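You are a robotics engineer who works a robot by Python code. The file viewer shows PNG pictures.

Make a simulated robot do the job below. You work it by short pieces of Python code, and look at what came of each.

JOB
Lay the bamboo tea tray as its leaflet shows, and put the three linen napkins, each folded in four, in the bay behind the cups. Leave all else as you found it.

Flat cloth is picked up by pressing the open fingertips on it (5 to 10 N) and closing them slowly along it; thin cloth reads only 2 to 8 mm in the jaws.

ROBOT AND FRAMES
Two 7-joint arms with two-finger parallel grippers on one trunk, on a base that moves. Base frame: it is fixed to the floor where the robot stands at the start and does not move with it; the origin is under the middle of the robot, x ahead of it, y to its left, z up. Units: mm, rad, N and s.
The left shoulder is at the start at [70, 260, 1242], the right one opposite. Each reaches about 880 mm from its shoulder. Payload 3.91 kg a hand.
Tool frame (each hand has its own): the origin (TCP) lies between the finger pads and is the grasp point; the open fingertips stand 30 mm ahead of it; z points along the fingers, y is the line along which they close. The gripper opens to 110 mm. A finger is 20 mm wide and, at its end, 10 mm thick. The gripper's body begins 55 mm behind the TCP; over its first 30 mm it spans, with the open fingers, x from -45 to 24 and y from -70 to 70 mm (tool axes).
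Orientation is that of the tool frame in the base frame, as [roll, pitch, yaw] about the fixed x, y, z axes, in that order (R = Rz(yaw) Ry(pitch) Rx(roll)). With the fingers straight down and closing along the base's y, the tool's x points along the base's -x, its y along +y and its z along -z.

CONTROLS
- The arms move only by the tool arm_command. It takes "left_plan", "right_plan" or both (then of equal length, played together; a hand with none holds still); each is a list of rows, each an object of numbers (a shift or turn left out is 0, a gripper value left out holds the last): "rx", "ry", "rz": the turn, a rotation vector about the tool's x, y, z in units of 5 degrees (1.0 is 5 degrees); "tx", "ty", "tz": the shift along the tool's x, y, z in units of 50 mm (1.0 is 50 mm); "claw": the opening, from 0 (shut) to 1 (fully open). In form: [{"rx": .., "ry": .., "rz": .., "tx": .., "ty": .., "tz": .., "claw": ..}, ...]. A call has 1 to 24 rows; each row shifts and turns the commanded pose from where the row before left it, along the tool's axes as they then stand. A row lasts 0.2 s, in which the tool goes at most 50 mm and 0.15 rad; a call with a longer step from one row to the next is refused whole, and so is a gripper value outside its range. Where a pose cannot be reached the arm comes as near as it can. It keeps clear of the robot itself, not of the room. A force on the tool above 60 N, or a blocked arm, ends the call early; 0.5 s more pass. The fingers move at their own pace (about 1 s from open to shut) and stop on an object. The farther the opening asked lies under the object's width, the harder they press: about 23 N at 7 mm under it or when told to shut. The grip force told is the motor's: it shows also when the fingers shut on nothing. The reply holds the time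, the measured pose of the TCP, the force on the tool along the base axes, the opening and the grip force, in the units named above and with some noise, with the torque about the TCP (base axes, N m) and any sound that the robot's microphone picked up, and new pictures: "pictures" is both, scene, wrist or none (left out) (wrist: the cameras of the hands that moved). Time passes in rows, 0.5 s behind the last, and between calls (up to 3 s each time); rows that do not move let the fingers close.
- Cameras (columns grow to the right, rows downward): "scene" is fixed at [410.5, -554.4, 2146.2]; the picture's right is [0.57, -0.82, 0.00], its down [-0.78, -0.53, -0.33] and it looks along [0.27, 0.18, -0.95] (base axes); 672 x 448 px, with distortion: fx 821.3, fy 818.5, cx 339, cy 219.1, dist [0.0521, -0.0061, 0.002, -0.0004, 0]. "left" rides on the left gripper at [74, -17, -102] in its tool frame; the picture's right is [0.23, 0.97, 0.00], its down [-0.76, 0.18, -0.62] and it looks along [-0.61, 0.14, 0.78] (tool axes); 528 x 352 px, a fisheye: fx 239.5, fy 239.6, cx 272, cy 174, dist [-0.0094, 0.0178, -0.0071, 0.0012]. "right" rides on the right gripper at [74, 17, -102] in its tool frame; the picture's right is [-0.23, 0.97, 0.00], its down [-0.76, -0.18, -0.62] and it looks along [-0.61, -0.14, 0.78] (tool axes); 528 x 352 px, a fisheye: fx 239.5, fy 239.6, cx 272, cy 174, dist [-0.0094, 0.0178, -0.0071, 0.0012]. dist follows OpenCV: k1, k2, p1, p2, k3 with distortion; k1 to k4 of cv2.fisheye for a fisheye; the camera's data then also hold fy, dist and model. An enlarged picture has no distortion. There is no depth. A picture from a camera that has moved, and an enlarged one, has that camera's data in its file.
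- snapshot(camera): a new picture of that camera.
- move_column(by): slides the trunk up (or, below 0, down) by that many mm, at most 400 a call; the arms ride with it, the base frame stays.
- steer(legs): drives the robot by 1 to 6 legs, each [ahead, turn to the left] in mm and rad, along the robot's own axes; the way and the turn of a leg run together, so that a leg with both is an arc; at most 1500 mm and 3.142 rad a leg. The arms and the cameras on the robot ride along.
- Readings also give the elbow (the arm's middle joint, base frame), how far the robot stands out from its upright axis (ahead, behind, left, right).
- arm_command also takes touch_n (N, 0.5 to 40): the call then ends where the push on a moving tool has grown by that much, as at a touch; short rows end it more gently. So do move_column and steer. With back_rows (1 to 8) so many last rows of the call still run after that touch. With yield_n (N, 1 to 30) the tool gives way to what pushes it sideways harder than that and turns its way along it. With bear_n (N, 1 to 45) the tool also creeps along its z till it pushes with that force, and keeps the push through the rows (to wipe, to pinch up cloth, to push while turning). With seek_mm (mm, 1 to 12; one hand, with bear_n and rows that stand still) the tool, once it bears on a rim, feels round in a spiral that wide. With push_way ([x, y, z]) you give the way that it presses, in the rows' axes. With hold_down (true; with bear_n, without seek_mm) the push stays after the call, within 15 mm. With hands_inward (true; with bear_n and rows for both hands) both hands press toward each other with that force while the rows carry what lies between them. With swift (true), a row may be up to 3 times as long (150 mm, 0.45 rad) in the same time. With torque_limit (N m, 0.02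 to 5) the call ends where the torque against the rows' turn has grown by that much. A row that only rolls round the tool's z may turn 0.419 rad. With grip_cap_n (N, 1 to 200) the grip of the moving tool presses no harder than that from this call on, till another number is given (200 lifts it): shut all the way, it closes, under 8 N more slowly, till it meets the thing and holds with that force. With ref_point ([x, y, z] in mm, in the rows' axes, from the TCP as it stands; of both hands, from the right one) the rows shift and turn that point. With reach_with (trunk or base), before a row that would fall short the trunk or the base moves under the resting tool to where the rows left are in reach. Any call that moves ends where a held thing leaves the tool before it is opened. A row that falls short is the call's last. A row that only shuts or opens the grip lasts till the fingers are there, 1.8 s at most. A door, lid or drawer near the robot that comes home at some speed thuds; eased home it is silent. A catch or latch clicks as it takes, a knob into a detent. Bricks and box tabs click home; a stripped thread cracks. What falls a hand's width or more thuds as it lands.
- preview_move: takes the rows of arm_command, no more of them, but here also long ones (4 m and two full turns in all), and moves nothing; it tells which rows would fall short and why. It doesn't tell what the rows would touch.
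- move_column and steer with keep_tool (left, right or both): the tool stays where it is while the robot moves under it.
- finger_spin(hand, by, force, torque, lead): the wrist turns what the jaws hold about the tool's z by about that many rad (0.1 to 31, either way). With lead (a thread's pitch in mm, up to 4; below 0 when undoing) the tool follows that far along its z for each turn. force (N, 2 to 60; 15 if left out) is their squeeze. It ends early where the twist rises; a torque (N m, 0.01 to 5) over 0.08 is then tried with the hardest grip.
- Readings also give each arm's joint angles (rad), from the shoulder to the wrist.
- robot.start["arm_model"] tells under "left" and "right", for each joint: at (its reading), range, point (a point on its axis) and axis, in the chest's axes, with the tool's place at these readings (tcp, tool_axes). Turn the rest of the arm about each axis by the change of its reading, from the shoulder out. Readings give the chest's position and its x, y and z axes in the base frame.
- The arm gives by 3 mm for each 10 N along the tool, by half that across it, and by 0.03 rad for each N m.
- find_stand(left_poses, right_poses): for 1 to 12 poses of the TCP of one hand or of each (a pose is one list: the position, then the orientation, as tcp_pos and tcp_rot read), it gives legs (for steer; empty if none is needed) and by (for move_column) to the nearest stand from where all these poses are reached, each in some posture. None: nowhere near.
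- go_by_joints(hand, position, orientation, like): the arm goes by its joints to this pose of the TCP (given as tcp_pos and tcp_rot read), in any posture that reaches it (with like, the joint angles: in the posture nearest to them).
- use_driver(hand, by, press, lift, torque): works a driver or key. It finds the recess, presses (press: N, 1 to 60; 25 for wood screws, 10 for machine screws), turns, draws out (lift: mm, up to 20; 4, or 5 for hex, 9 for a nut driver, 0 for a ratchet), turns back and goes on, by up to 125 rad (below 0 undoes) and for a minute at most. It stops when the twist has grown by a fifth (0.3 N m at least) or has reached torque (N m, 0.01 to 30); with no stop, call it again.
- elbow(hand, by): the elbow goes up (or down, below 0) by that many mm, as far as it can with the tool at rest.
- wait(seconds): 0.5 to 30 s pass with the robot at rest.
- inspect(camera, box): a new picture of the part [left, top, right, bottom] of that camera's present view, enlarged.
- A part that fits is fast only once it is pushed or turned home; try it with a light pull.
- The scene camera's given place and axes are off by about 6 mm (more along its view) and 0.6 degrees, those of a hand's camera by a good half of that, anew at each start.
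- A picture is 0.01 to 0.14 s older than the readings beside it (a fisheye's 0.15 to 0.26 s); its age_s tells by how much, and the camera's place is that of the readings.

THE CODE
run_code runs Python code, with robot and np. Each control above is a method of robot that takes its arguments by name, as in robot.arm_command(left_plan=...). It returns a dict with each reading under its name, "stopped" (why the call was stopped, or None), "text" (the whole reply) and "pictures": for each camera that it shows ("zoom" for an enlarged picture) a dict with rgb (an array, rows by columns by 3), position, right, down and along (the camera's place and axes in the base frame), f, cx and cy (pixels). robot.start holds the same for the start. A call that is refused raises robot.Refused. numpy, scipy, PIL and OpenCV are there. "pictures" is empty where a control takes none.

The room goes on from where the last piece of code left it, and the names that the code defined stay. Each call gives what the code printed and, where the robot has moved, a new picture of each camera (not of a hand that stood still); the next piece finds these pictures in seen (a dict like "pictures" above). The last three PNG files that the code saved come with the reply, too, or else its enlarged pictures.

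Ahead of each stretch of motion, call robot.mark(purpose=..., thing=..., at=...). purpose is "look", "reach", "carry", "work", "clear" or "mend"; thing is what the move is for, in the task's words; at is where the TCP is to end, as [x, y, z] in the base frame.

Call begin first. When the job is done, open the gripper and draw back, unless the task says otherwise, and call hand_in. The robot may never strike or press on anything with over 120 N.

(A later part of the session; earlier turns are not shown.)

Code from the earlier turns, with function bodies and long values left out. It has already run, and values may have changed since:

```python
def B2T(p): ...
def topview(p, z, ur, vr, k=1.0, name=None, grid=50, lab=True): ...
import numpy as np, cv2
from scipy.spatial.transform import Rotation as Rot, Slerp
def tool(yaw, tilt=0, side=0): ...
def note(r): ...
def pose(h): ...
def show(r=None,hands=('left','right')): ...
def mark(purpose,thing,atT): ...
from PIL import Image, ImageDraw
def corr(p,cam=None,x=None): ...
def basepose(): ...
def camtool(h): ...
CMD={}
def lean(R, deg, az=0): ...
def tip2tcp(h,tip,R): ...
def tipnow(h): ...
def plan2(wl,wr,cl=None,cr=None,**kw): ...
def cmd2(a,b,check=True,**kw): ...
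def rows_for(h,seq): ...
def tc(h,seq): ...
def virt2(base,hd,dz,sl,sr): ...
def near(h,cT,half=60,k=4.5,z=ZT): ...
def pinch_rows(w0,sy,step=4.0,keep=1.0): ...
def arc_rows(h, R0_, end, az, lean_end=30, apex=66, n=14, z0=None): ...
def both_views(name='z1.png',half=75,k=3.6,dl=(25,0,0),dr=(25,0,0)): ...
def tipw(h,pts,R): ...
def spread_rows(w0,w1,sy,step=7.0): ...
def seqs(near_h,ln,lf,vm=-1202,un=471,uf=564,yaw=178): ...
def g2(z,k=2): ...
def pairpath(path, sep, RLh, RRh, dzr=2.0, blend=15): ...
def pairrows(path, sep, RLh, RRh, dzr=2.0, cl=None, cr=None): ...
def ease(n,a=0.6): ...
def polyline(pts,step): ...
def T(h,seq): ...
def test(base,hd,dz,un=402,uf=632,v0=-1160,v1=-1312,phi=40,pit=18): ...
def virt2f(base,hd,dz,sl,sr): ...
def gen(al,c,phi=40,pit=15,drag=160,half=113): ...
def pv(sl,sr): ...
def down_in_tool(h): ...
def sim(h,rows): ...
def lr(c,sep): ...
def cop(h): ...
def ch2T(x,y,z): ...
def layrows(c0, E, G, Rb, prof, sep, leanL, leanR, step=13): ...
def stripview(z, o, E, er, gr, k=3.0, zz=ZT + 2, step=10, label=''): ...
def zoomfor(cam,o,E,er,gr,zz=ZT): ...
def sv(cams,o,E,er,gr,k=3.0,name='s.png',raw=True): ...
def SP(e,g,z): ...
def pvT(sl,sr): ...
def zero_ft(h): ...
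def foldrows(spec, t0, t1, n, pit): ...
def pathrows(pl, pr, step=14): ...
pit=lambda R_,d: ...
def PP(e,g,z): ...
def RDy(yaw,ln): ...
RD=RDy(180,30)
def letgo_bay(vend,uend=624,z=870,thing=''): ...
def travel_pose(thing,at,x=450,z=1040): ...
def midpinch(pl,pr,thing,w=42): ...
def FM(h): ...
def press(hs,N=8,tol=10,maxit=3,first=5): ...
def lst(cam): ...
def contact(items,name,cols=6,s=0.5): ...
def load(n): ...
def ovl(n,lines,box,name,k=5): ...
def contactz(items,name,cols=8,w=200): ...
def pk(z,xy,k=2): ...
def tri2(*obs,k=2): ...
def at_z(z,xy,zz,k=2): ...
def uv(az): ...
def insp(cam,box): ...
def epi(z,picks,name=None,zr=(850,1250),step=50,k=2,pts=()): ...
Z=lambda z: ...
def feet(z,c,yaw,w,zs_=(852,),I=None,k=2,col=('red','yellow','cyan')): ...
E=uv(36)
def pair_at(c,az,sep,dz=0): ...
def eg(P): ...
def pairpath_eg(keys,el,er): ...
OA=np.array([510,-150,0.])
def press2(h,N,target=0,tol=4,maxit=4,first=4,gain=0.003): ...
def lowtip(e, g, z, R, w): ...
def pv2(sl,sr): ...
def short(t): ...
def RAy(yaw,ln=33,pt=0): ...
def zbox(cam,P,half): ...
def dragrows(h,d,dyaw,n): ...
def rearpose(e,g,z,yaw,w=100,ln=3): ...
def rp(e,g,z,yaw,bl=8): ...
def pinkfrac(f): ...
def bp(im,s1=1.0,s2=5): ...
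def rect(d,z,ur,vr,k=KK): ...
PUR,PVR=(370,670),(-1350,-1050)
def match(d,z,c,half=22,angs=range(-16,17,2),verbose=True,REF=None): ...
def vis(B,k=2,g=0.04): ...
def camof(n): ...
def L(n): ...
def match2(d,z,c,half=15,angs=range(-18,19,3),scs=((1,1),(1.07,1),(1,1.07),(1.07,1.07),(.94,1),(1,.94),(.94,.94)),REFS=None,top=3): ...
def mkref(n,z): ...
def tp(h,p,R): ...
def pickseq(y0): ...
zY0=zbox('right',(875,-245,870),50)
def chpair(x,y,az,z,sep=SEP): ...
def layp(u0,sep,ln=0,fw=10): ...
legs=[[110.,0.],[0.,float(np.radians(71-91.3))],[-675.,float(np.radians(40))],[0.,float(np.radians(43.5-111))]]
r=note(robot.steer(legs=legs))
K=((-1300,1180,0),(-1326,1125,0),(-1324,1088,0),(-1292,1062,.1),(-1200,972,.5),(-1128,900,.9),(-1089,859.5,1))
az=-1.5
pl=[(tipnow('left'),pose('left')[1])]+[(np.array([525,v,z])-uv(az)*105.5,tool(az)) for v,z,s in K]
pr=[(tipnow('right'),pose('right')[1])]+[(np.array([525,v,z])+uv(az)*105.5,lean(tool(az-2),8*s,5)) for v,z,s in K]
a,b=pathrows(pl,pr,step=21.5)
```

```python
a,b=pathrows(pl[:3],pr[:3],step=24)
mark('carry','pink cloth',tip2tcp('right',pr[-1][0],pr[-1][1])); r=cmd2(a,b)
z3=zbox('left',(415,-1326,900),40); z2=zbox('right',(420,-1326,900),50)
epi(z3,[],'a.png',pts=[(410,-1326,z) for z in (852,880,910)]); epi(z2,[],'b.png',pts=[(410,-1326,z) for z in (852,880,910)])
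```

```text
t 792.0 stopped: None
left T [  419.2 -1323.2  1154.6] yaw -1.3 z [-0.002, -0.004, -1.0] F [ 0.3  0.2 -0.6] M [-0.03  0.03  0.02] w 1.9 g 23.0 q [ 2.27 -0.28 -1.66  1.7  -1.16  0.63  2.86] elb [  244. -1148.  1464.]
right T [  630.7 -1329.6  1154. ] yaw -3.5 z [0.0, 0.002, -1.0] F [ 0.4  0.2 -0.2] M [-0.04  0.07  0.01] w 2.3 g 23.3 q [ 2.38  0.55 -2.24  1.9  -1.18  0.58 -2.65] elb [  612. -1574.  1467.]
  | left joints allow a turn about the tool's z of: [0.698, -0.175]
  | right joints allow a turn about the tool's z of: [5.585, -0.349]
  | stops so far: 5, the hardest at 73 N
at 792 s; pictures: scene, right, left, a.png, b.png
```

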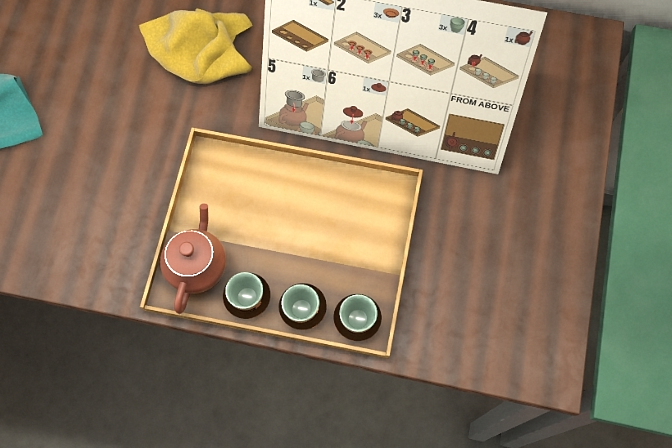

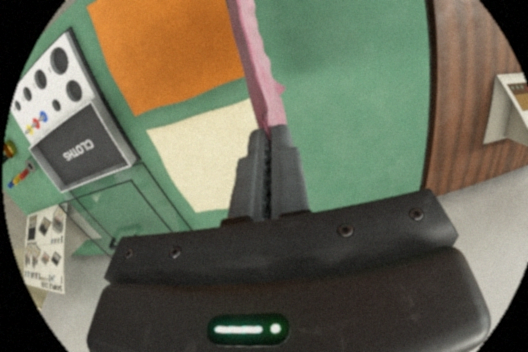

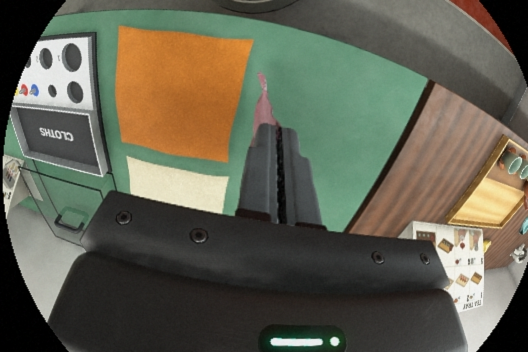

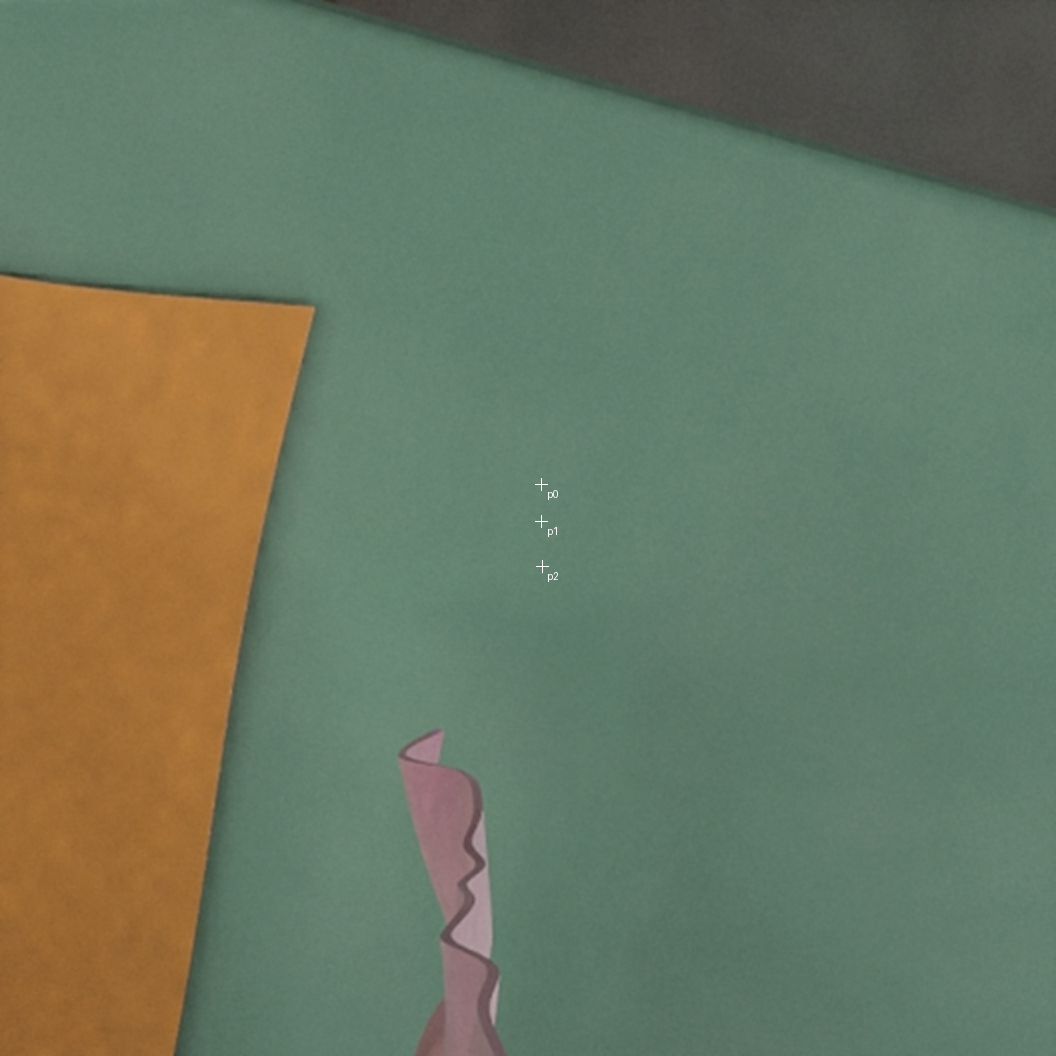

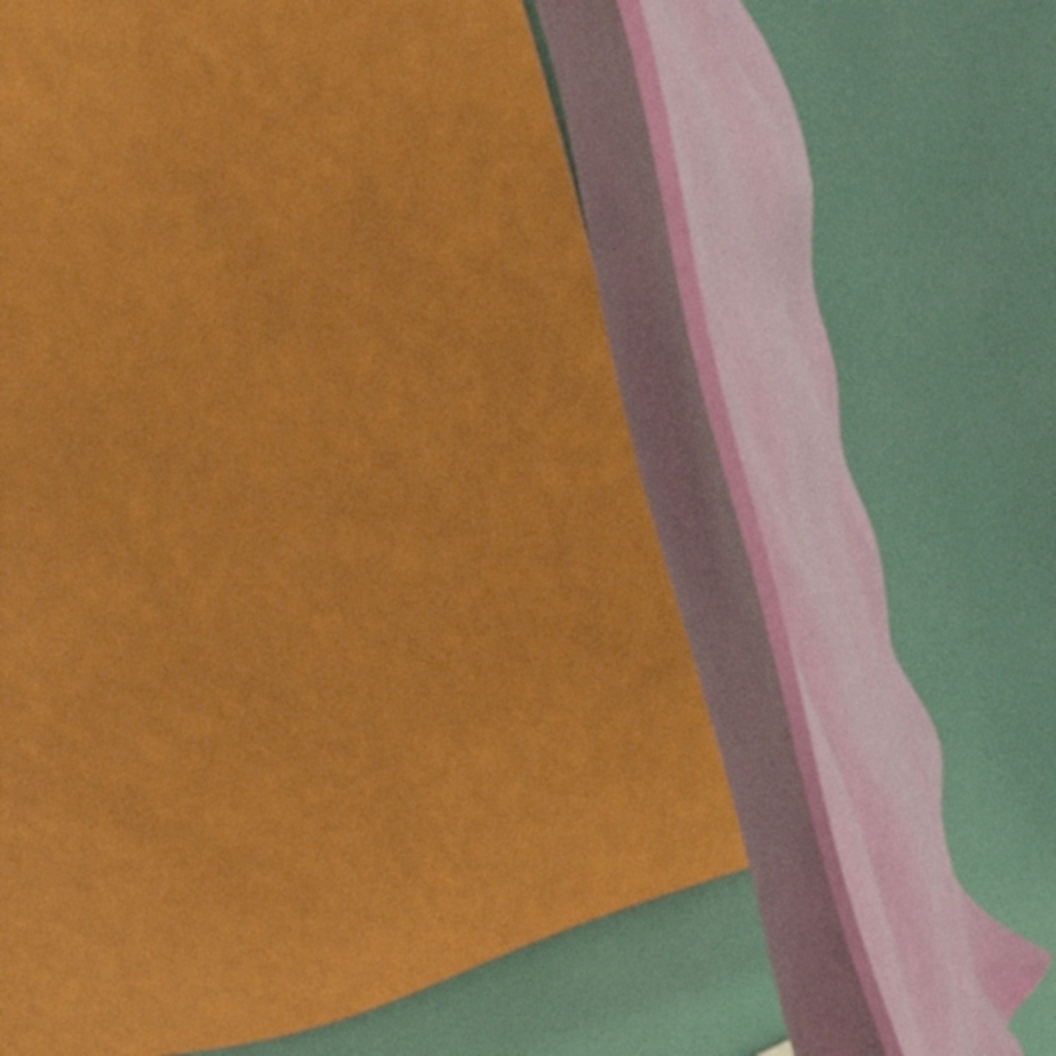

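```python
K=((-1326,1085,0),(-1312,1060,0),(-1285,1040,.1),(-1205,965,.5),(-1135,897,.9),(-1097,859.5,1))
pl=[(tipnow('left'),pose('left')[1])]+[(np.array([525,v,z])-uv(az)*105.5,tool(az)) for v,z,s in K]
pr=[(tipnow('right'),pose('right')[1])]+[(np.array([525,v,z])+uv(az)*105.5,lean(tool(az-2),8*s,5)) for v,z,s in K]
a,b=pathrows(pl,pr,step=18); print(len(a)); r=cmd2(a,b)
z3=zbox('left',(520,-1200,855),150); z2=zbox('right',(520,-1200,855),150)
topview(corr(z3),854,PUR,PVR,k=2.5,name='a.png'); topview(corr(z2),854,PUR,PVR,k=2.5,name='b.png')
```

```text
21
t 798.1 stopped: None
left T [  418.  -1091.7   890.8] yaw -1.7 z [0.005, 0.006, -1.0] F [ 0.6 -0.1 -0.4] M [-0.02  0.02  0.01] w 1.9 g 22.9 q [ 1.77 -0.01 -2.22  1.61 -0.92  0.17  2.39] elb [  244. -1000.  1291.]
right T [  626.2 -1100.8   888.2] yaw -3.3 z [0.136, 0.007, -0.991] F [ 0.3 -0.   0.1] M [-0.11  0.06 -0.01] w 2.3 g 22.7 q [ 1.68 -0.08 -2.37  1.01 -0.95  0.37 -2.69] elb [  549. -1319.  1257.]
  | left joints allow a turn about the tool's z of: [5.585, -0.698]
  | right joints allow a turn about the tool's z of: [6.109, -0.349]
  | stops so far: 5, the hardest at 73 N
at 798 s; pictures: scene, right, left, a.png, b.png
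```

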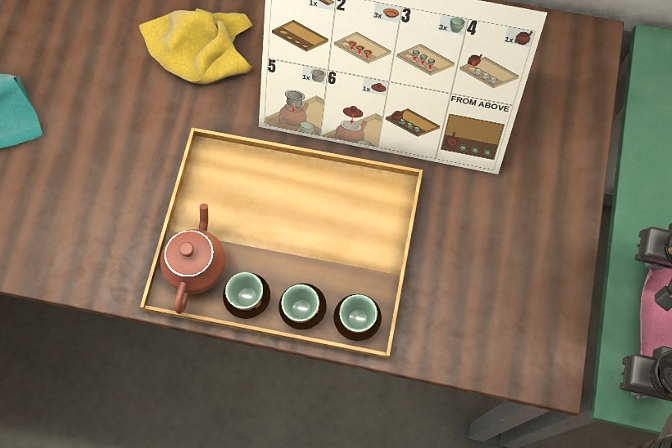

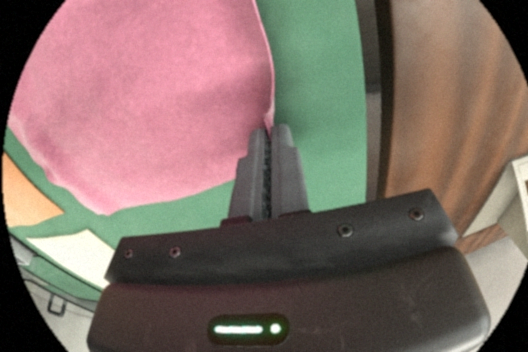

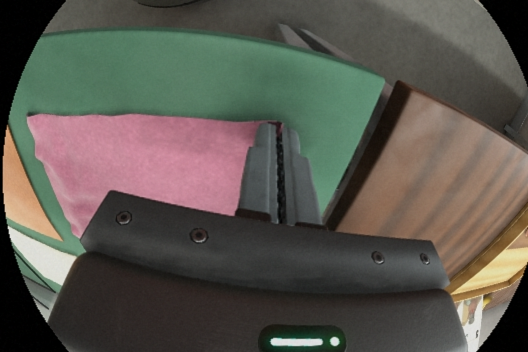

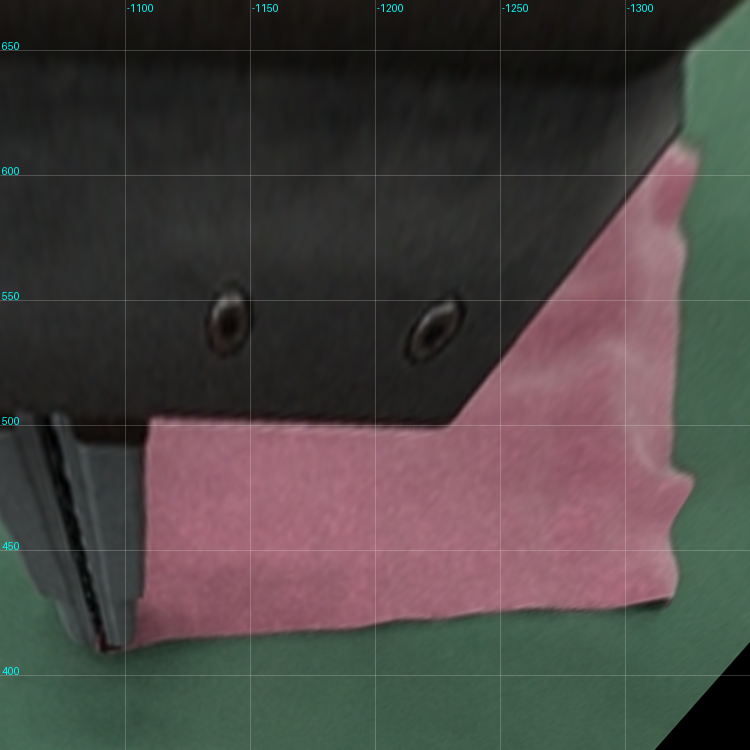

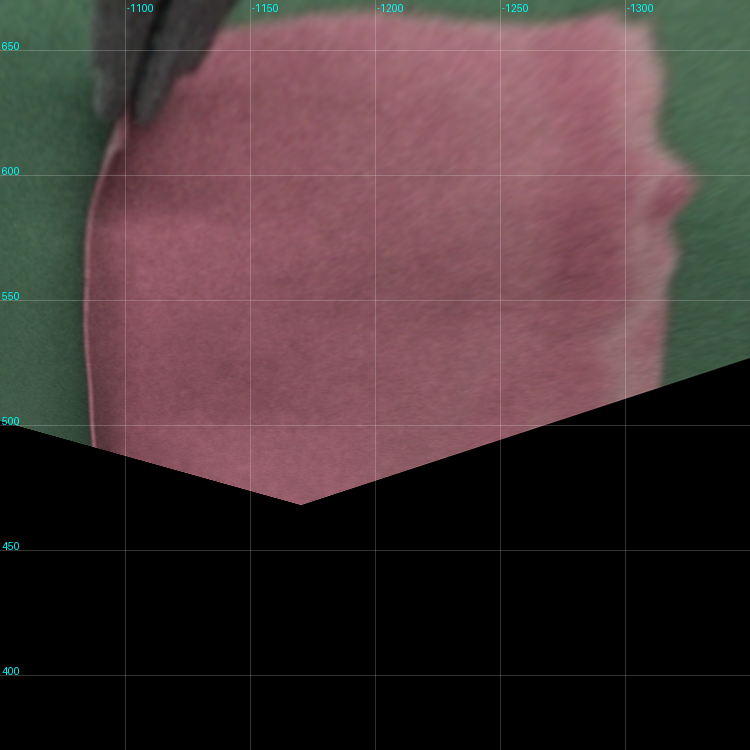

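```python
z3=zbox('left',(470,-1315,855),40); z2=zbox('right',(600,-1310,855),45)
Image.fromarray(g2(z3)).save('a.png'); Image.fromarray(g2(z2)).save('b.png')
zq=zbox('left',(460,-1170,855),70)
match2(zq,854,(460,-1150),half=16); match2(zq,854,(462,-1200),half=16)
```

```text
(460, -1150) [(0.65, 0, -3, 451, -1148, 1, 1), (0.35, 1, 276, 459, -1286, 0.94, 0.94), (0.35, 0, 198, 597, -1275, 1, 1.07)]
(462, -1200) [(0.72, 0, -6, 447, -1199, 1.07, 1.07), (0.36, 0, 282, 427, -1243, 1, 1.07), (0.36, 0, 90, 417, -1177, 1, 1)]
at 798 s; pictures: a.png, b.png
```

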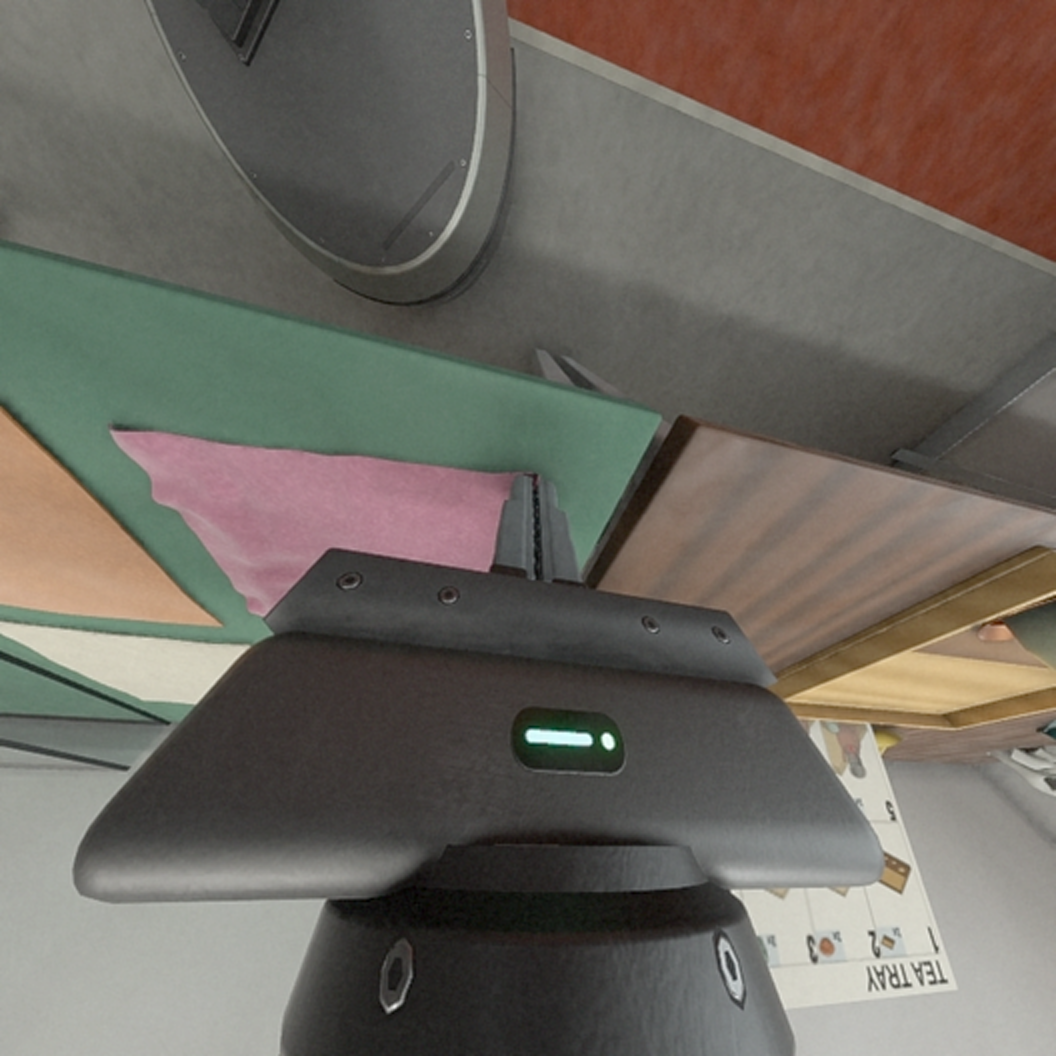

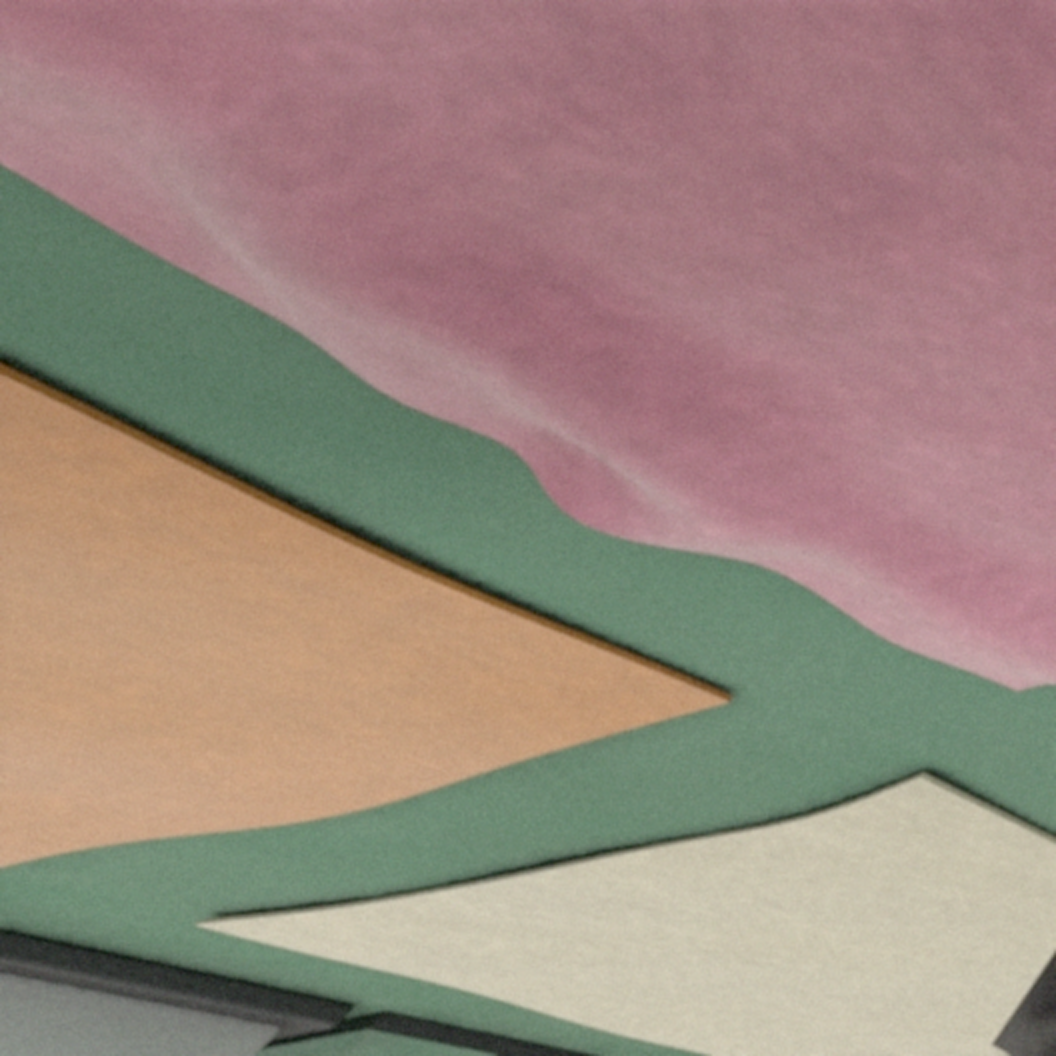

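```python
b0,hd=basepose(); tl,tr=tipnow('left'),tipnow('right'); Rl,Rr=pose('left')[1],pose('right')[1]
mark('clear','pink cloth',tr+Z(110))
r=note(robot.arm_command(left_plan=[dict(claw=22/110),{}],right_plan=[dict(claw=22/110),{}]))
RLt=tool(300+hd); RRt=tool(225+hd)
wl=[(tip2tcp('left',tl+[0,6,45],Rl),Rl,25),tp('left',ch2T(470,150,1030),RLt)]
wr=[(tip2tcp('right',tr+[0,6,45],Rr),Rr,25),tp('right',ch2T(500,-150,1030),RRt)]
a,b=plan2(wl,wr,cl=30,cr=30,v=40); r=cmd2(a,b)
z3=zbox('left',(520,-1200,855),130); z2=zbox('right',(520,-1200,855),130)
topview(corr(z3),854,(350,700),(-1400,-1030),k=2,name='a.png'); topview(corr(z2),854,(350,700),(-1400,-1030),k=2,name='b.png')
```

```text
t 802.4 stopped: None
left T [  318.8 -1042.5  1060.5] yaw -16.4 z [-0.001, 0.004, -1.0] F [ 0.4 -0.4 -0.6] M [ 0.04  0.04 -0.01] w 29.9 g 0.1 q [ 2.18  0.31 -2.16  2.02 -0.99  0.36  2.17] elb [ 118. -959. 1433.]
right T [  548.7 -1238.7  1059. ] yaw -91.3 z [0.0, -0.002, -1.0] F [ 0.5  0.3 -0.2] M [-0.05  0.06 -0.01] w 30.3 g 0.0 q [ 2.02  0.35 -1.96  1.87 -1.23  0.34 -0.86] elb [  626. -1459.  1385.]
  | left joints allow a turn about the tool's z of: [5.236, -0.873]
  | right joints allow a turn about the tool's z of: [3.84, -2.269]
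  | stops so far: 5, the hardest at 73 N
at 802 s; pictures: scene, right, left, a.png, b.png
```

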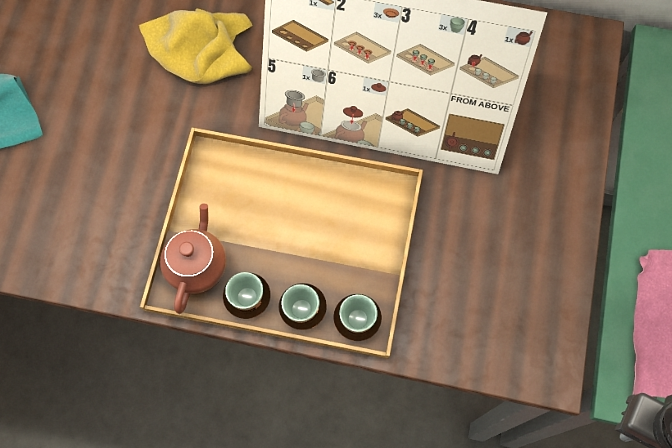

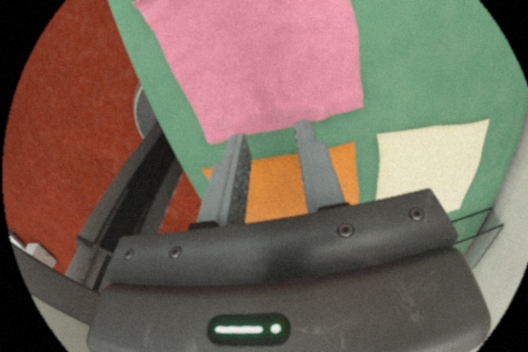

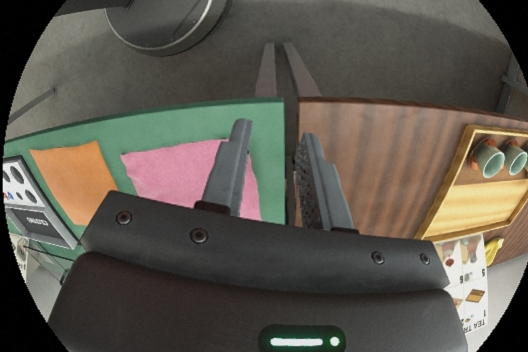

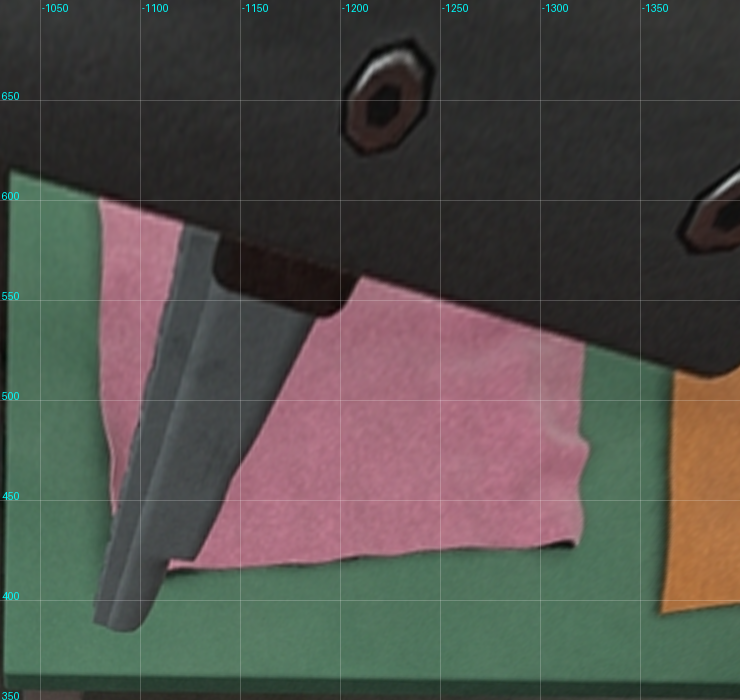

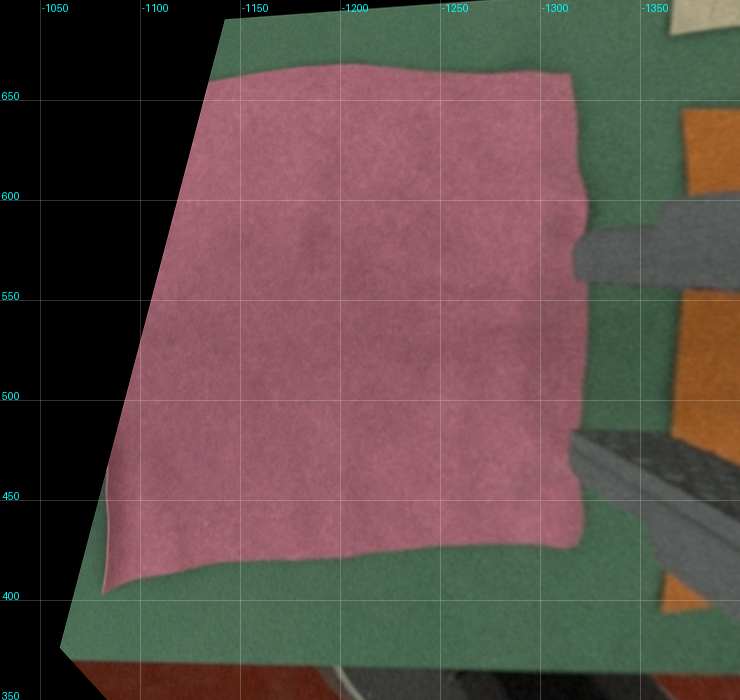

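```python
zY=zbox('scene',(875,-245,870),44)
zY=insp('scene',[130,0,265,90]); Image.fromarray(g2(zY)).save('a.png'); print(zY['rgb'].shape)
Image.fromarray(g2(zY0)).save('b.png')
topview(corr(zY),860,(760,1020),(-380,-100),k=3,name='c.png',grid=20)
```

```text
(448, 672, 3)
at 802 s; pictures: a.png, b.png, c.png
```

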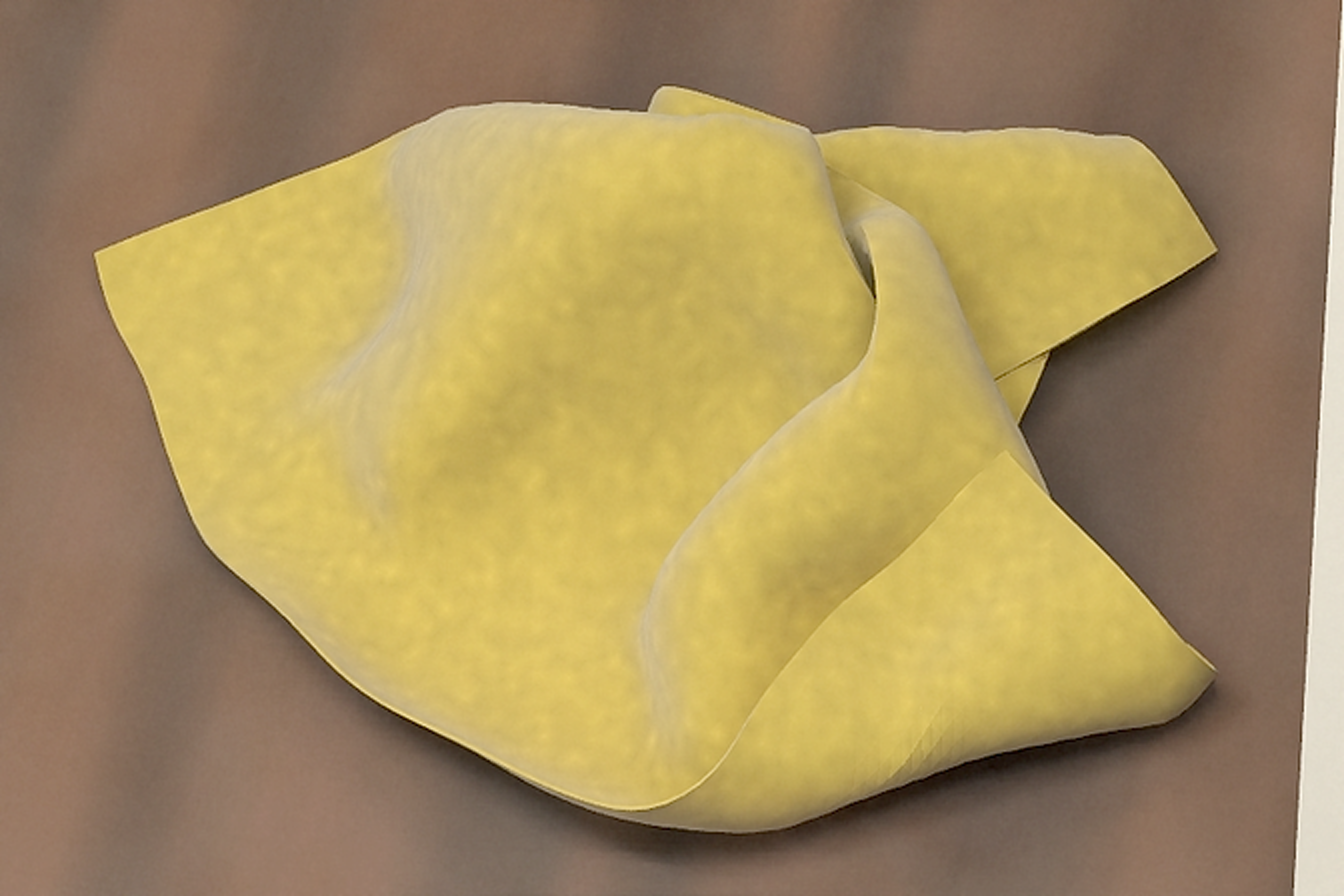

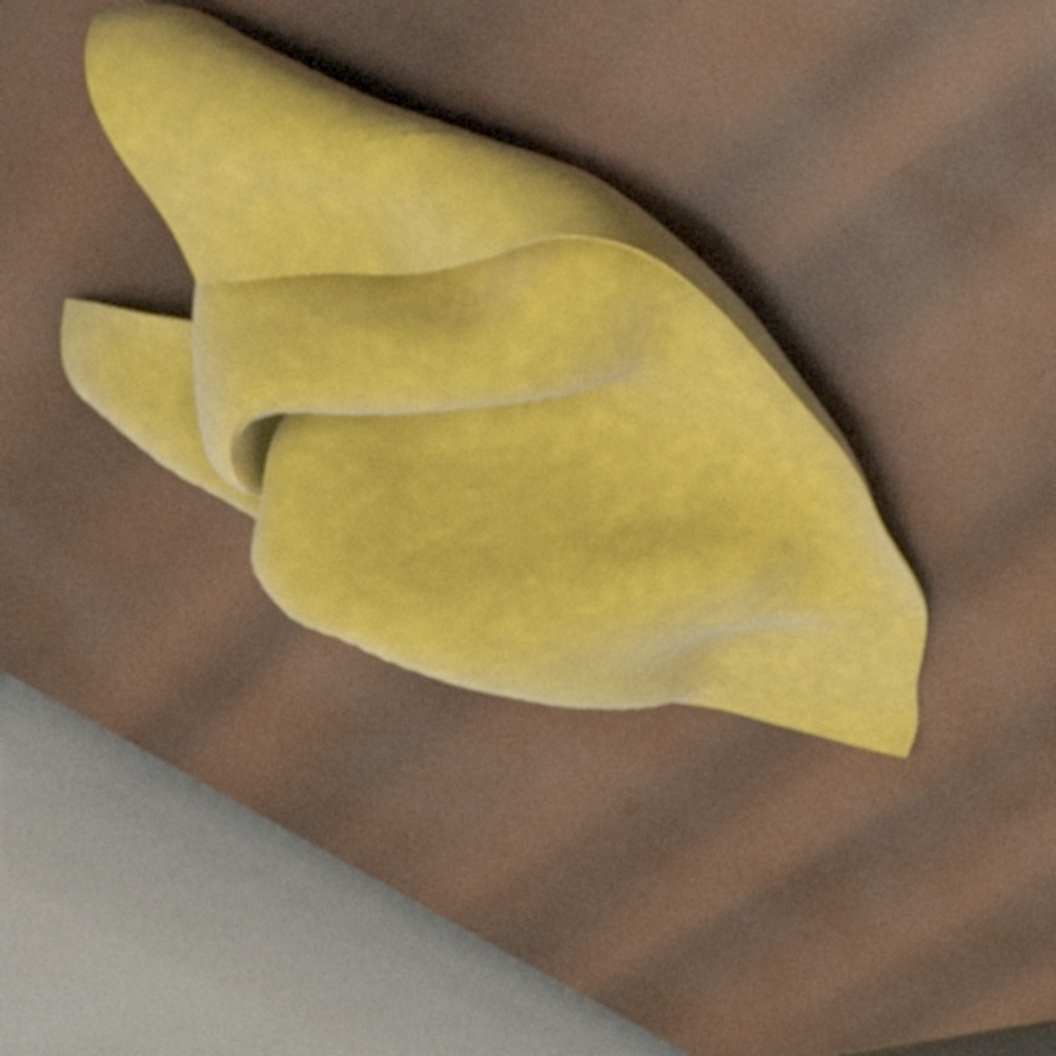

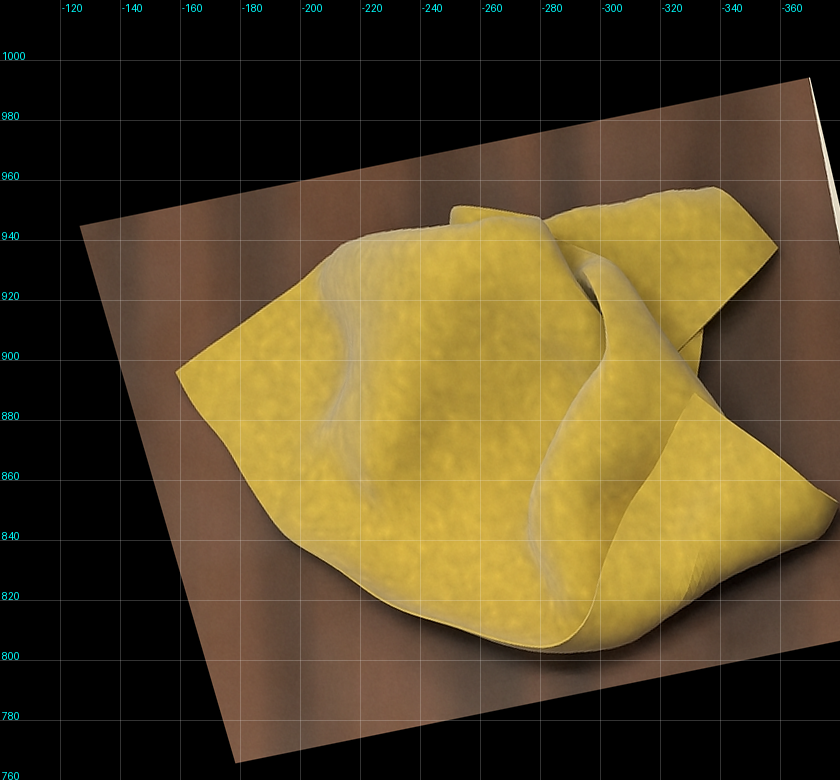

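```python
print(Rot.from_matrix(RD@RDy(180,30).T).magnitude(), B2T(RD[:,2]), B2T(RD[:,0]))
pg=SP(183,-62,0); RG=lean(tool(126),3.5,36)
sr=[tp('right',pg+Z(1000),tool(150)),tp('right',pg+Z(900),RG),tp('right',pg+Z(854),RG),tp('right',(592,-110,870),RDy(168,26)),tp('right',(626,-185,874),RDy(186,30)),tp('right',(636,-262,892),RDy(181,30)),tp('right',(633,-305,900),RD),tp('right',(628,-470,882),RD),tp('right',(618,-682,868),RD)]
for b,h_ in (((200,-150),5),((200,-200),10),((170,-200),8),((150,-250),5),((200,-230),15)):
    cl=np.array([b[0],b[1],0])+520*uv(h_)+330*uv(h_+90)
    sl=[tp('left',cl+Z(1030),tool(290))]*9
    print(b,h_,virt2f(b,h_,0,sl,sr),end=' || ')
    for ln in (0,12,24):
        RA_=lean(tool(300),ln,-25)
        print(ln,virt2f(b,h_,0,[tp('left',(800,-100,950),tool(300)),tp('left',(893,-180,852),RA_)],[tp('right',(620,-600,1000),tool(180))]*2)[:50],end=' ; ')
    print()
```

```text
0.0 [ 0.    0.5  -0.87] [ 1. -0. -0.]
(200, -150) 5 OK || 0 l:2 joint 2, 3 at its end (1 is at the 93.0 ; 12 l:2 joint 2, 3 at its end (1 is at the 46.0 ; 24 OK ; 
(200, -200) 10 OK || 0 l:2 joint 2, 3 at its end (1 is at the 100.0 ; 12 l:2 joint 2, 3 at its end (1 is at the 56.0 ; 24 OK ; 
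(170, -200) 8 OK || 0 l:2 joint 2, 3 at its end (1 is at the 119.0 ; 12 l:2 joint 2, 3 at its end (1 is at the 78.0 ; 24 OK ; 
(150, -250) 5 r:1, 2, 3, 4 joint 2, 5 at its end (1 is at the 75.0 || 0 l:2 joint 3 at its end (1 is at the sh 111.0 ; 12 l:2 joint 3 at its end (1 is at the sh 58.0 ; 24 OK ; 
(200, -230) 15 OK || 0 l:2 joint 2, 3 at its end (1 is at the 126.0 | r:1 ; 12 l:2 joint 2, 3 at its end (1 is at the 97.0 | r:1, ; 24 r:1, 2 joint 3, 5 at its end (1 is at the 7.0 ;
at 802 s; pictures: scene
```

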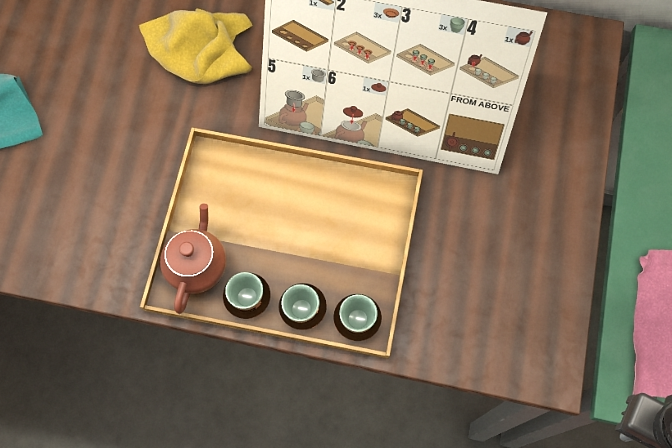

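```python
def simlegs(legs):
    p,h=basepose(); p=p[:2].copy(); out=[]
    for L_,dh in legs:
        for i in range(20):
            h+=np.degrees(dh)/40; p=p+uv(h)[:2]*L_/20; h+=np.degrees(dh)/40; out.append((p[0],p[1],h))
    return np.array(out)
R_=np.radians
legs=[[0.,float(R_(110-43.8))],[430.,float(R_(-22))],[935.,float(R_(-20))],[0.,float(R_(5-68))]]
o=simlegs(legs); print(o[19::20].round()); print([round(np.linalg.norm(o[:,:2]-np.array(q),axis=1).min()) for q in ((387,-965),(387,-1080))])
```

```text
[[   84. -1476.   110.]
 [   17. -1054.    88.]
 [  211.  -144.    68.]
 [  211.  -144.     5.]]
[365, 370]
at 802 s; pictures: none, as the robot has not moved
```

```python
legs=[[0.,float(R_(110-43.8))],[430.,float(R_(-22))],[912.,float(R_(-19))],[0.,float(R_(5-69))]]
mark('reach','teal napkin',pg+Z(884)); r=note(robot.steer(legs=legs)); CMD.clear(); show(r); print(basepose())
```

```text
t 815.7 stopped: None
left T [ 633.7   60.4 1060.1] yaw -53.7 z [0.0, 0.003, -1.0] F [ 0.3 -0.3 -0.5] M [ 0.03  0.03 -0.02] w 29.9 g 0.1 q [ 2.17  0.31 -2.16  2.02 -0.99  0.36  2.17] elb [ 525.  250. 1432.]
right T [ 696.5 -235.6 1059.1] yaw -128.6 z [-0.004, -0.002, -1.0] F [ 0.1 -0.2 -0.3] M [ 0.02  0.04 -0.02] w 30.3 g 0.1 q [ 2.02  0.35 -1.96  1.87 -1.23  0.34 -0.86] elb [ 624. -456. 1385.]
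  | stops so far: 5, the hardest at 73 N
(array([ 183.15, -141.04, 1236.4 ]), np.float64(6.290158908469621))
at 816 s; pictures: scene, right, left
```

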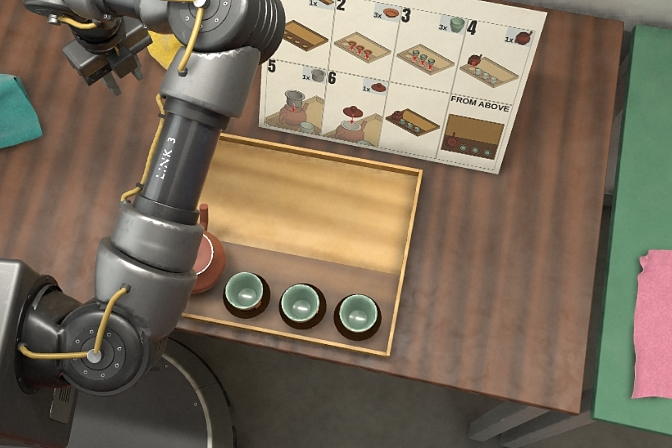

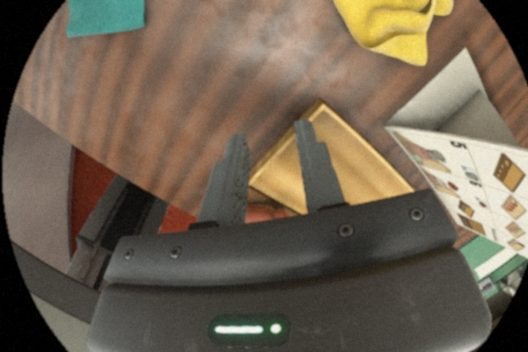

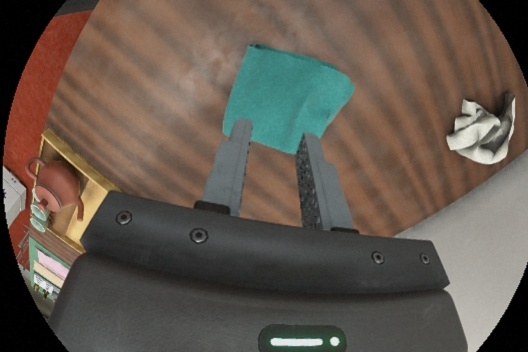

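```python
zs=sv(['left','scene'],OA,E,(150,360),(-160,50),k=3,raw=False)
zW1=insp('left',[440,85,526,171]); Image.fromarray(g2(zW1)).save('a.png'); print(at_z(zW1,(528,528),870))
zY1=insp('right',[335,0,455,80]); Image.fromarray(g2(zY1)).save('b.png')
```

```text
[910.88 348.14 870.  ]
at 816 s; pictures: s.png, a.png, b.png
```

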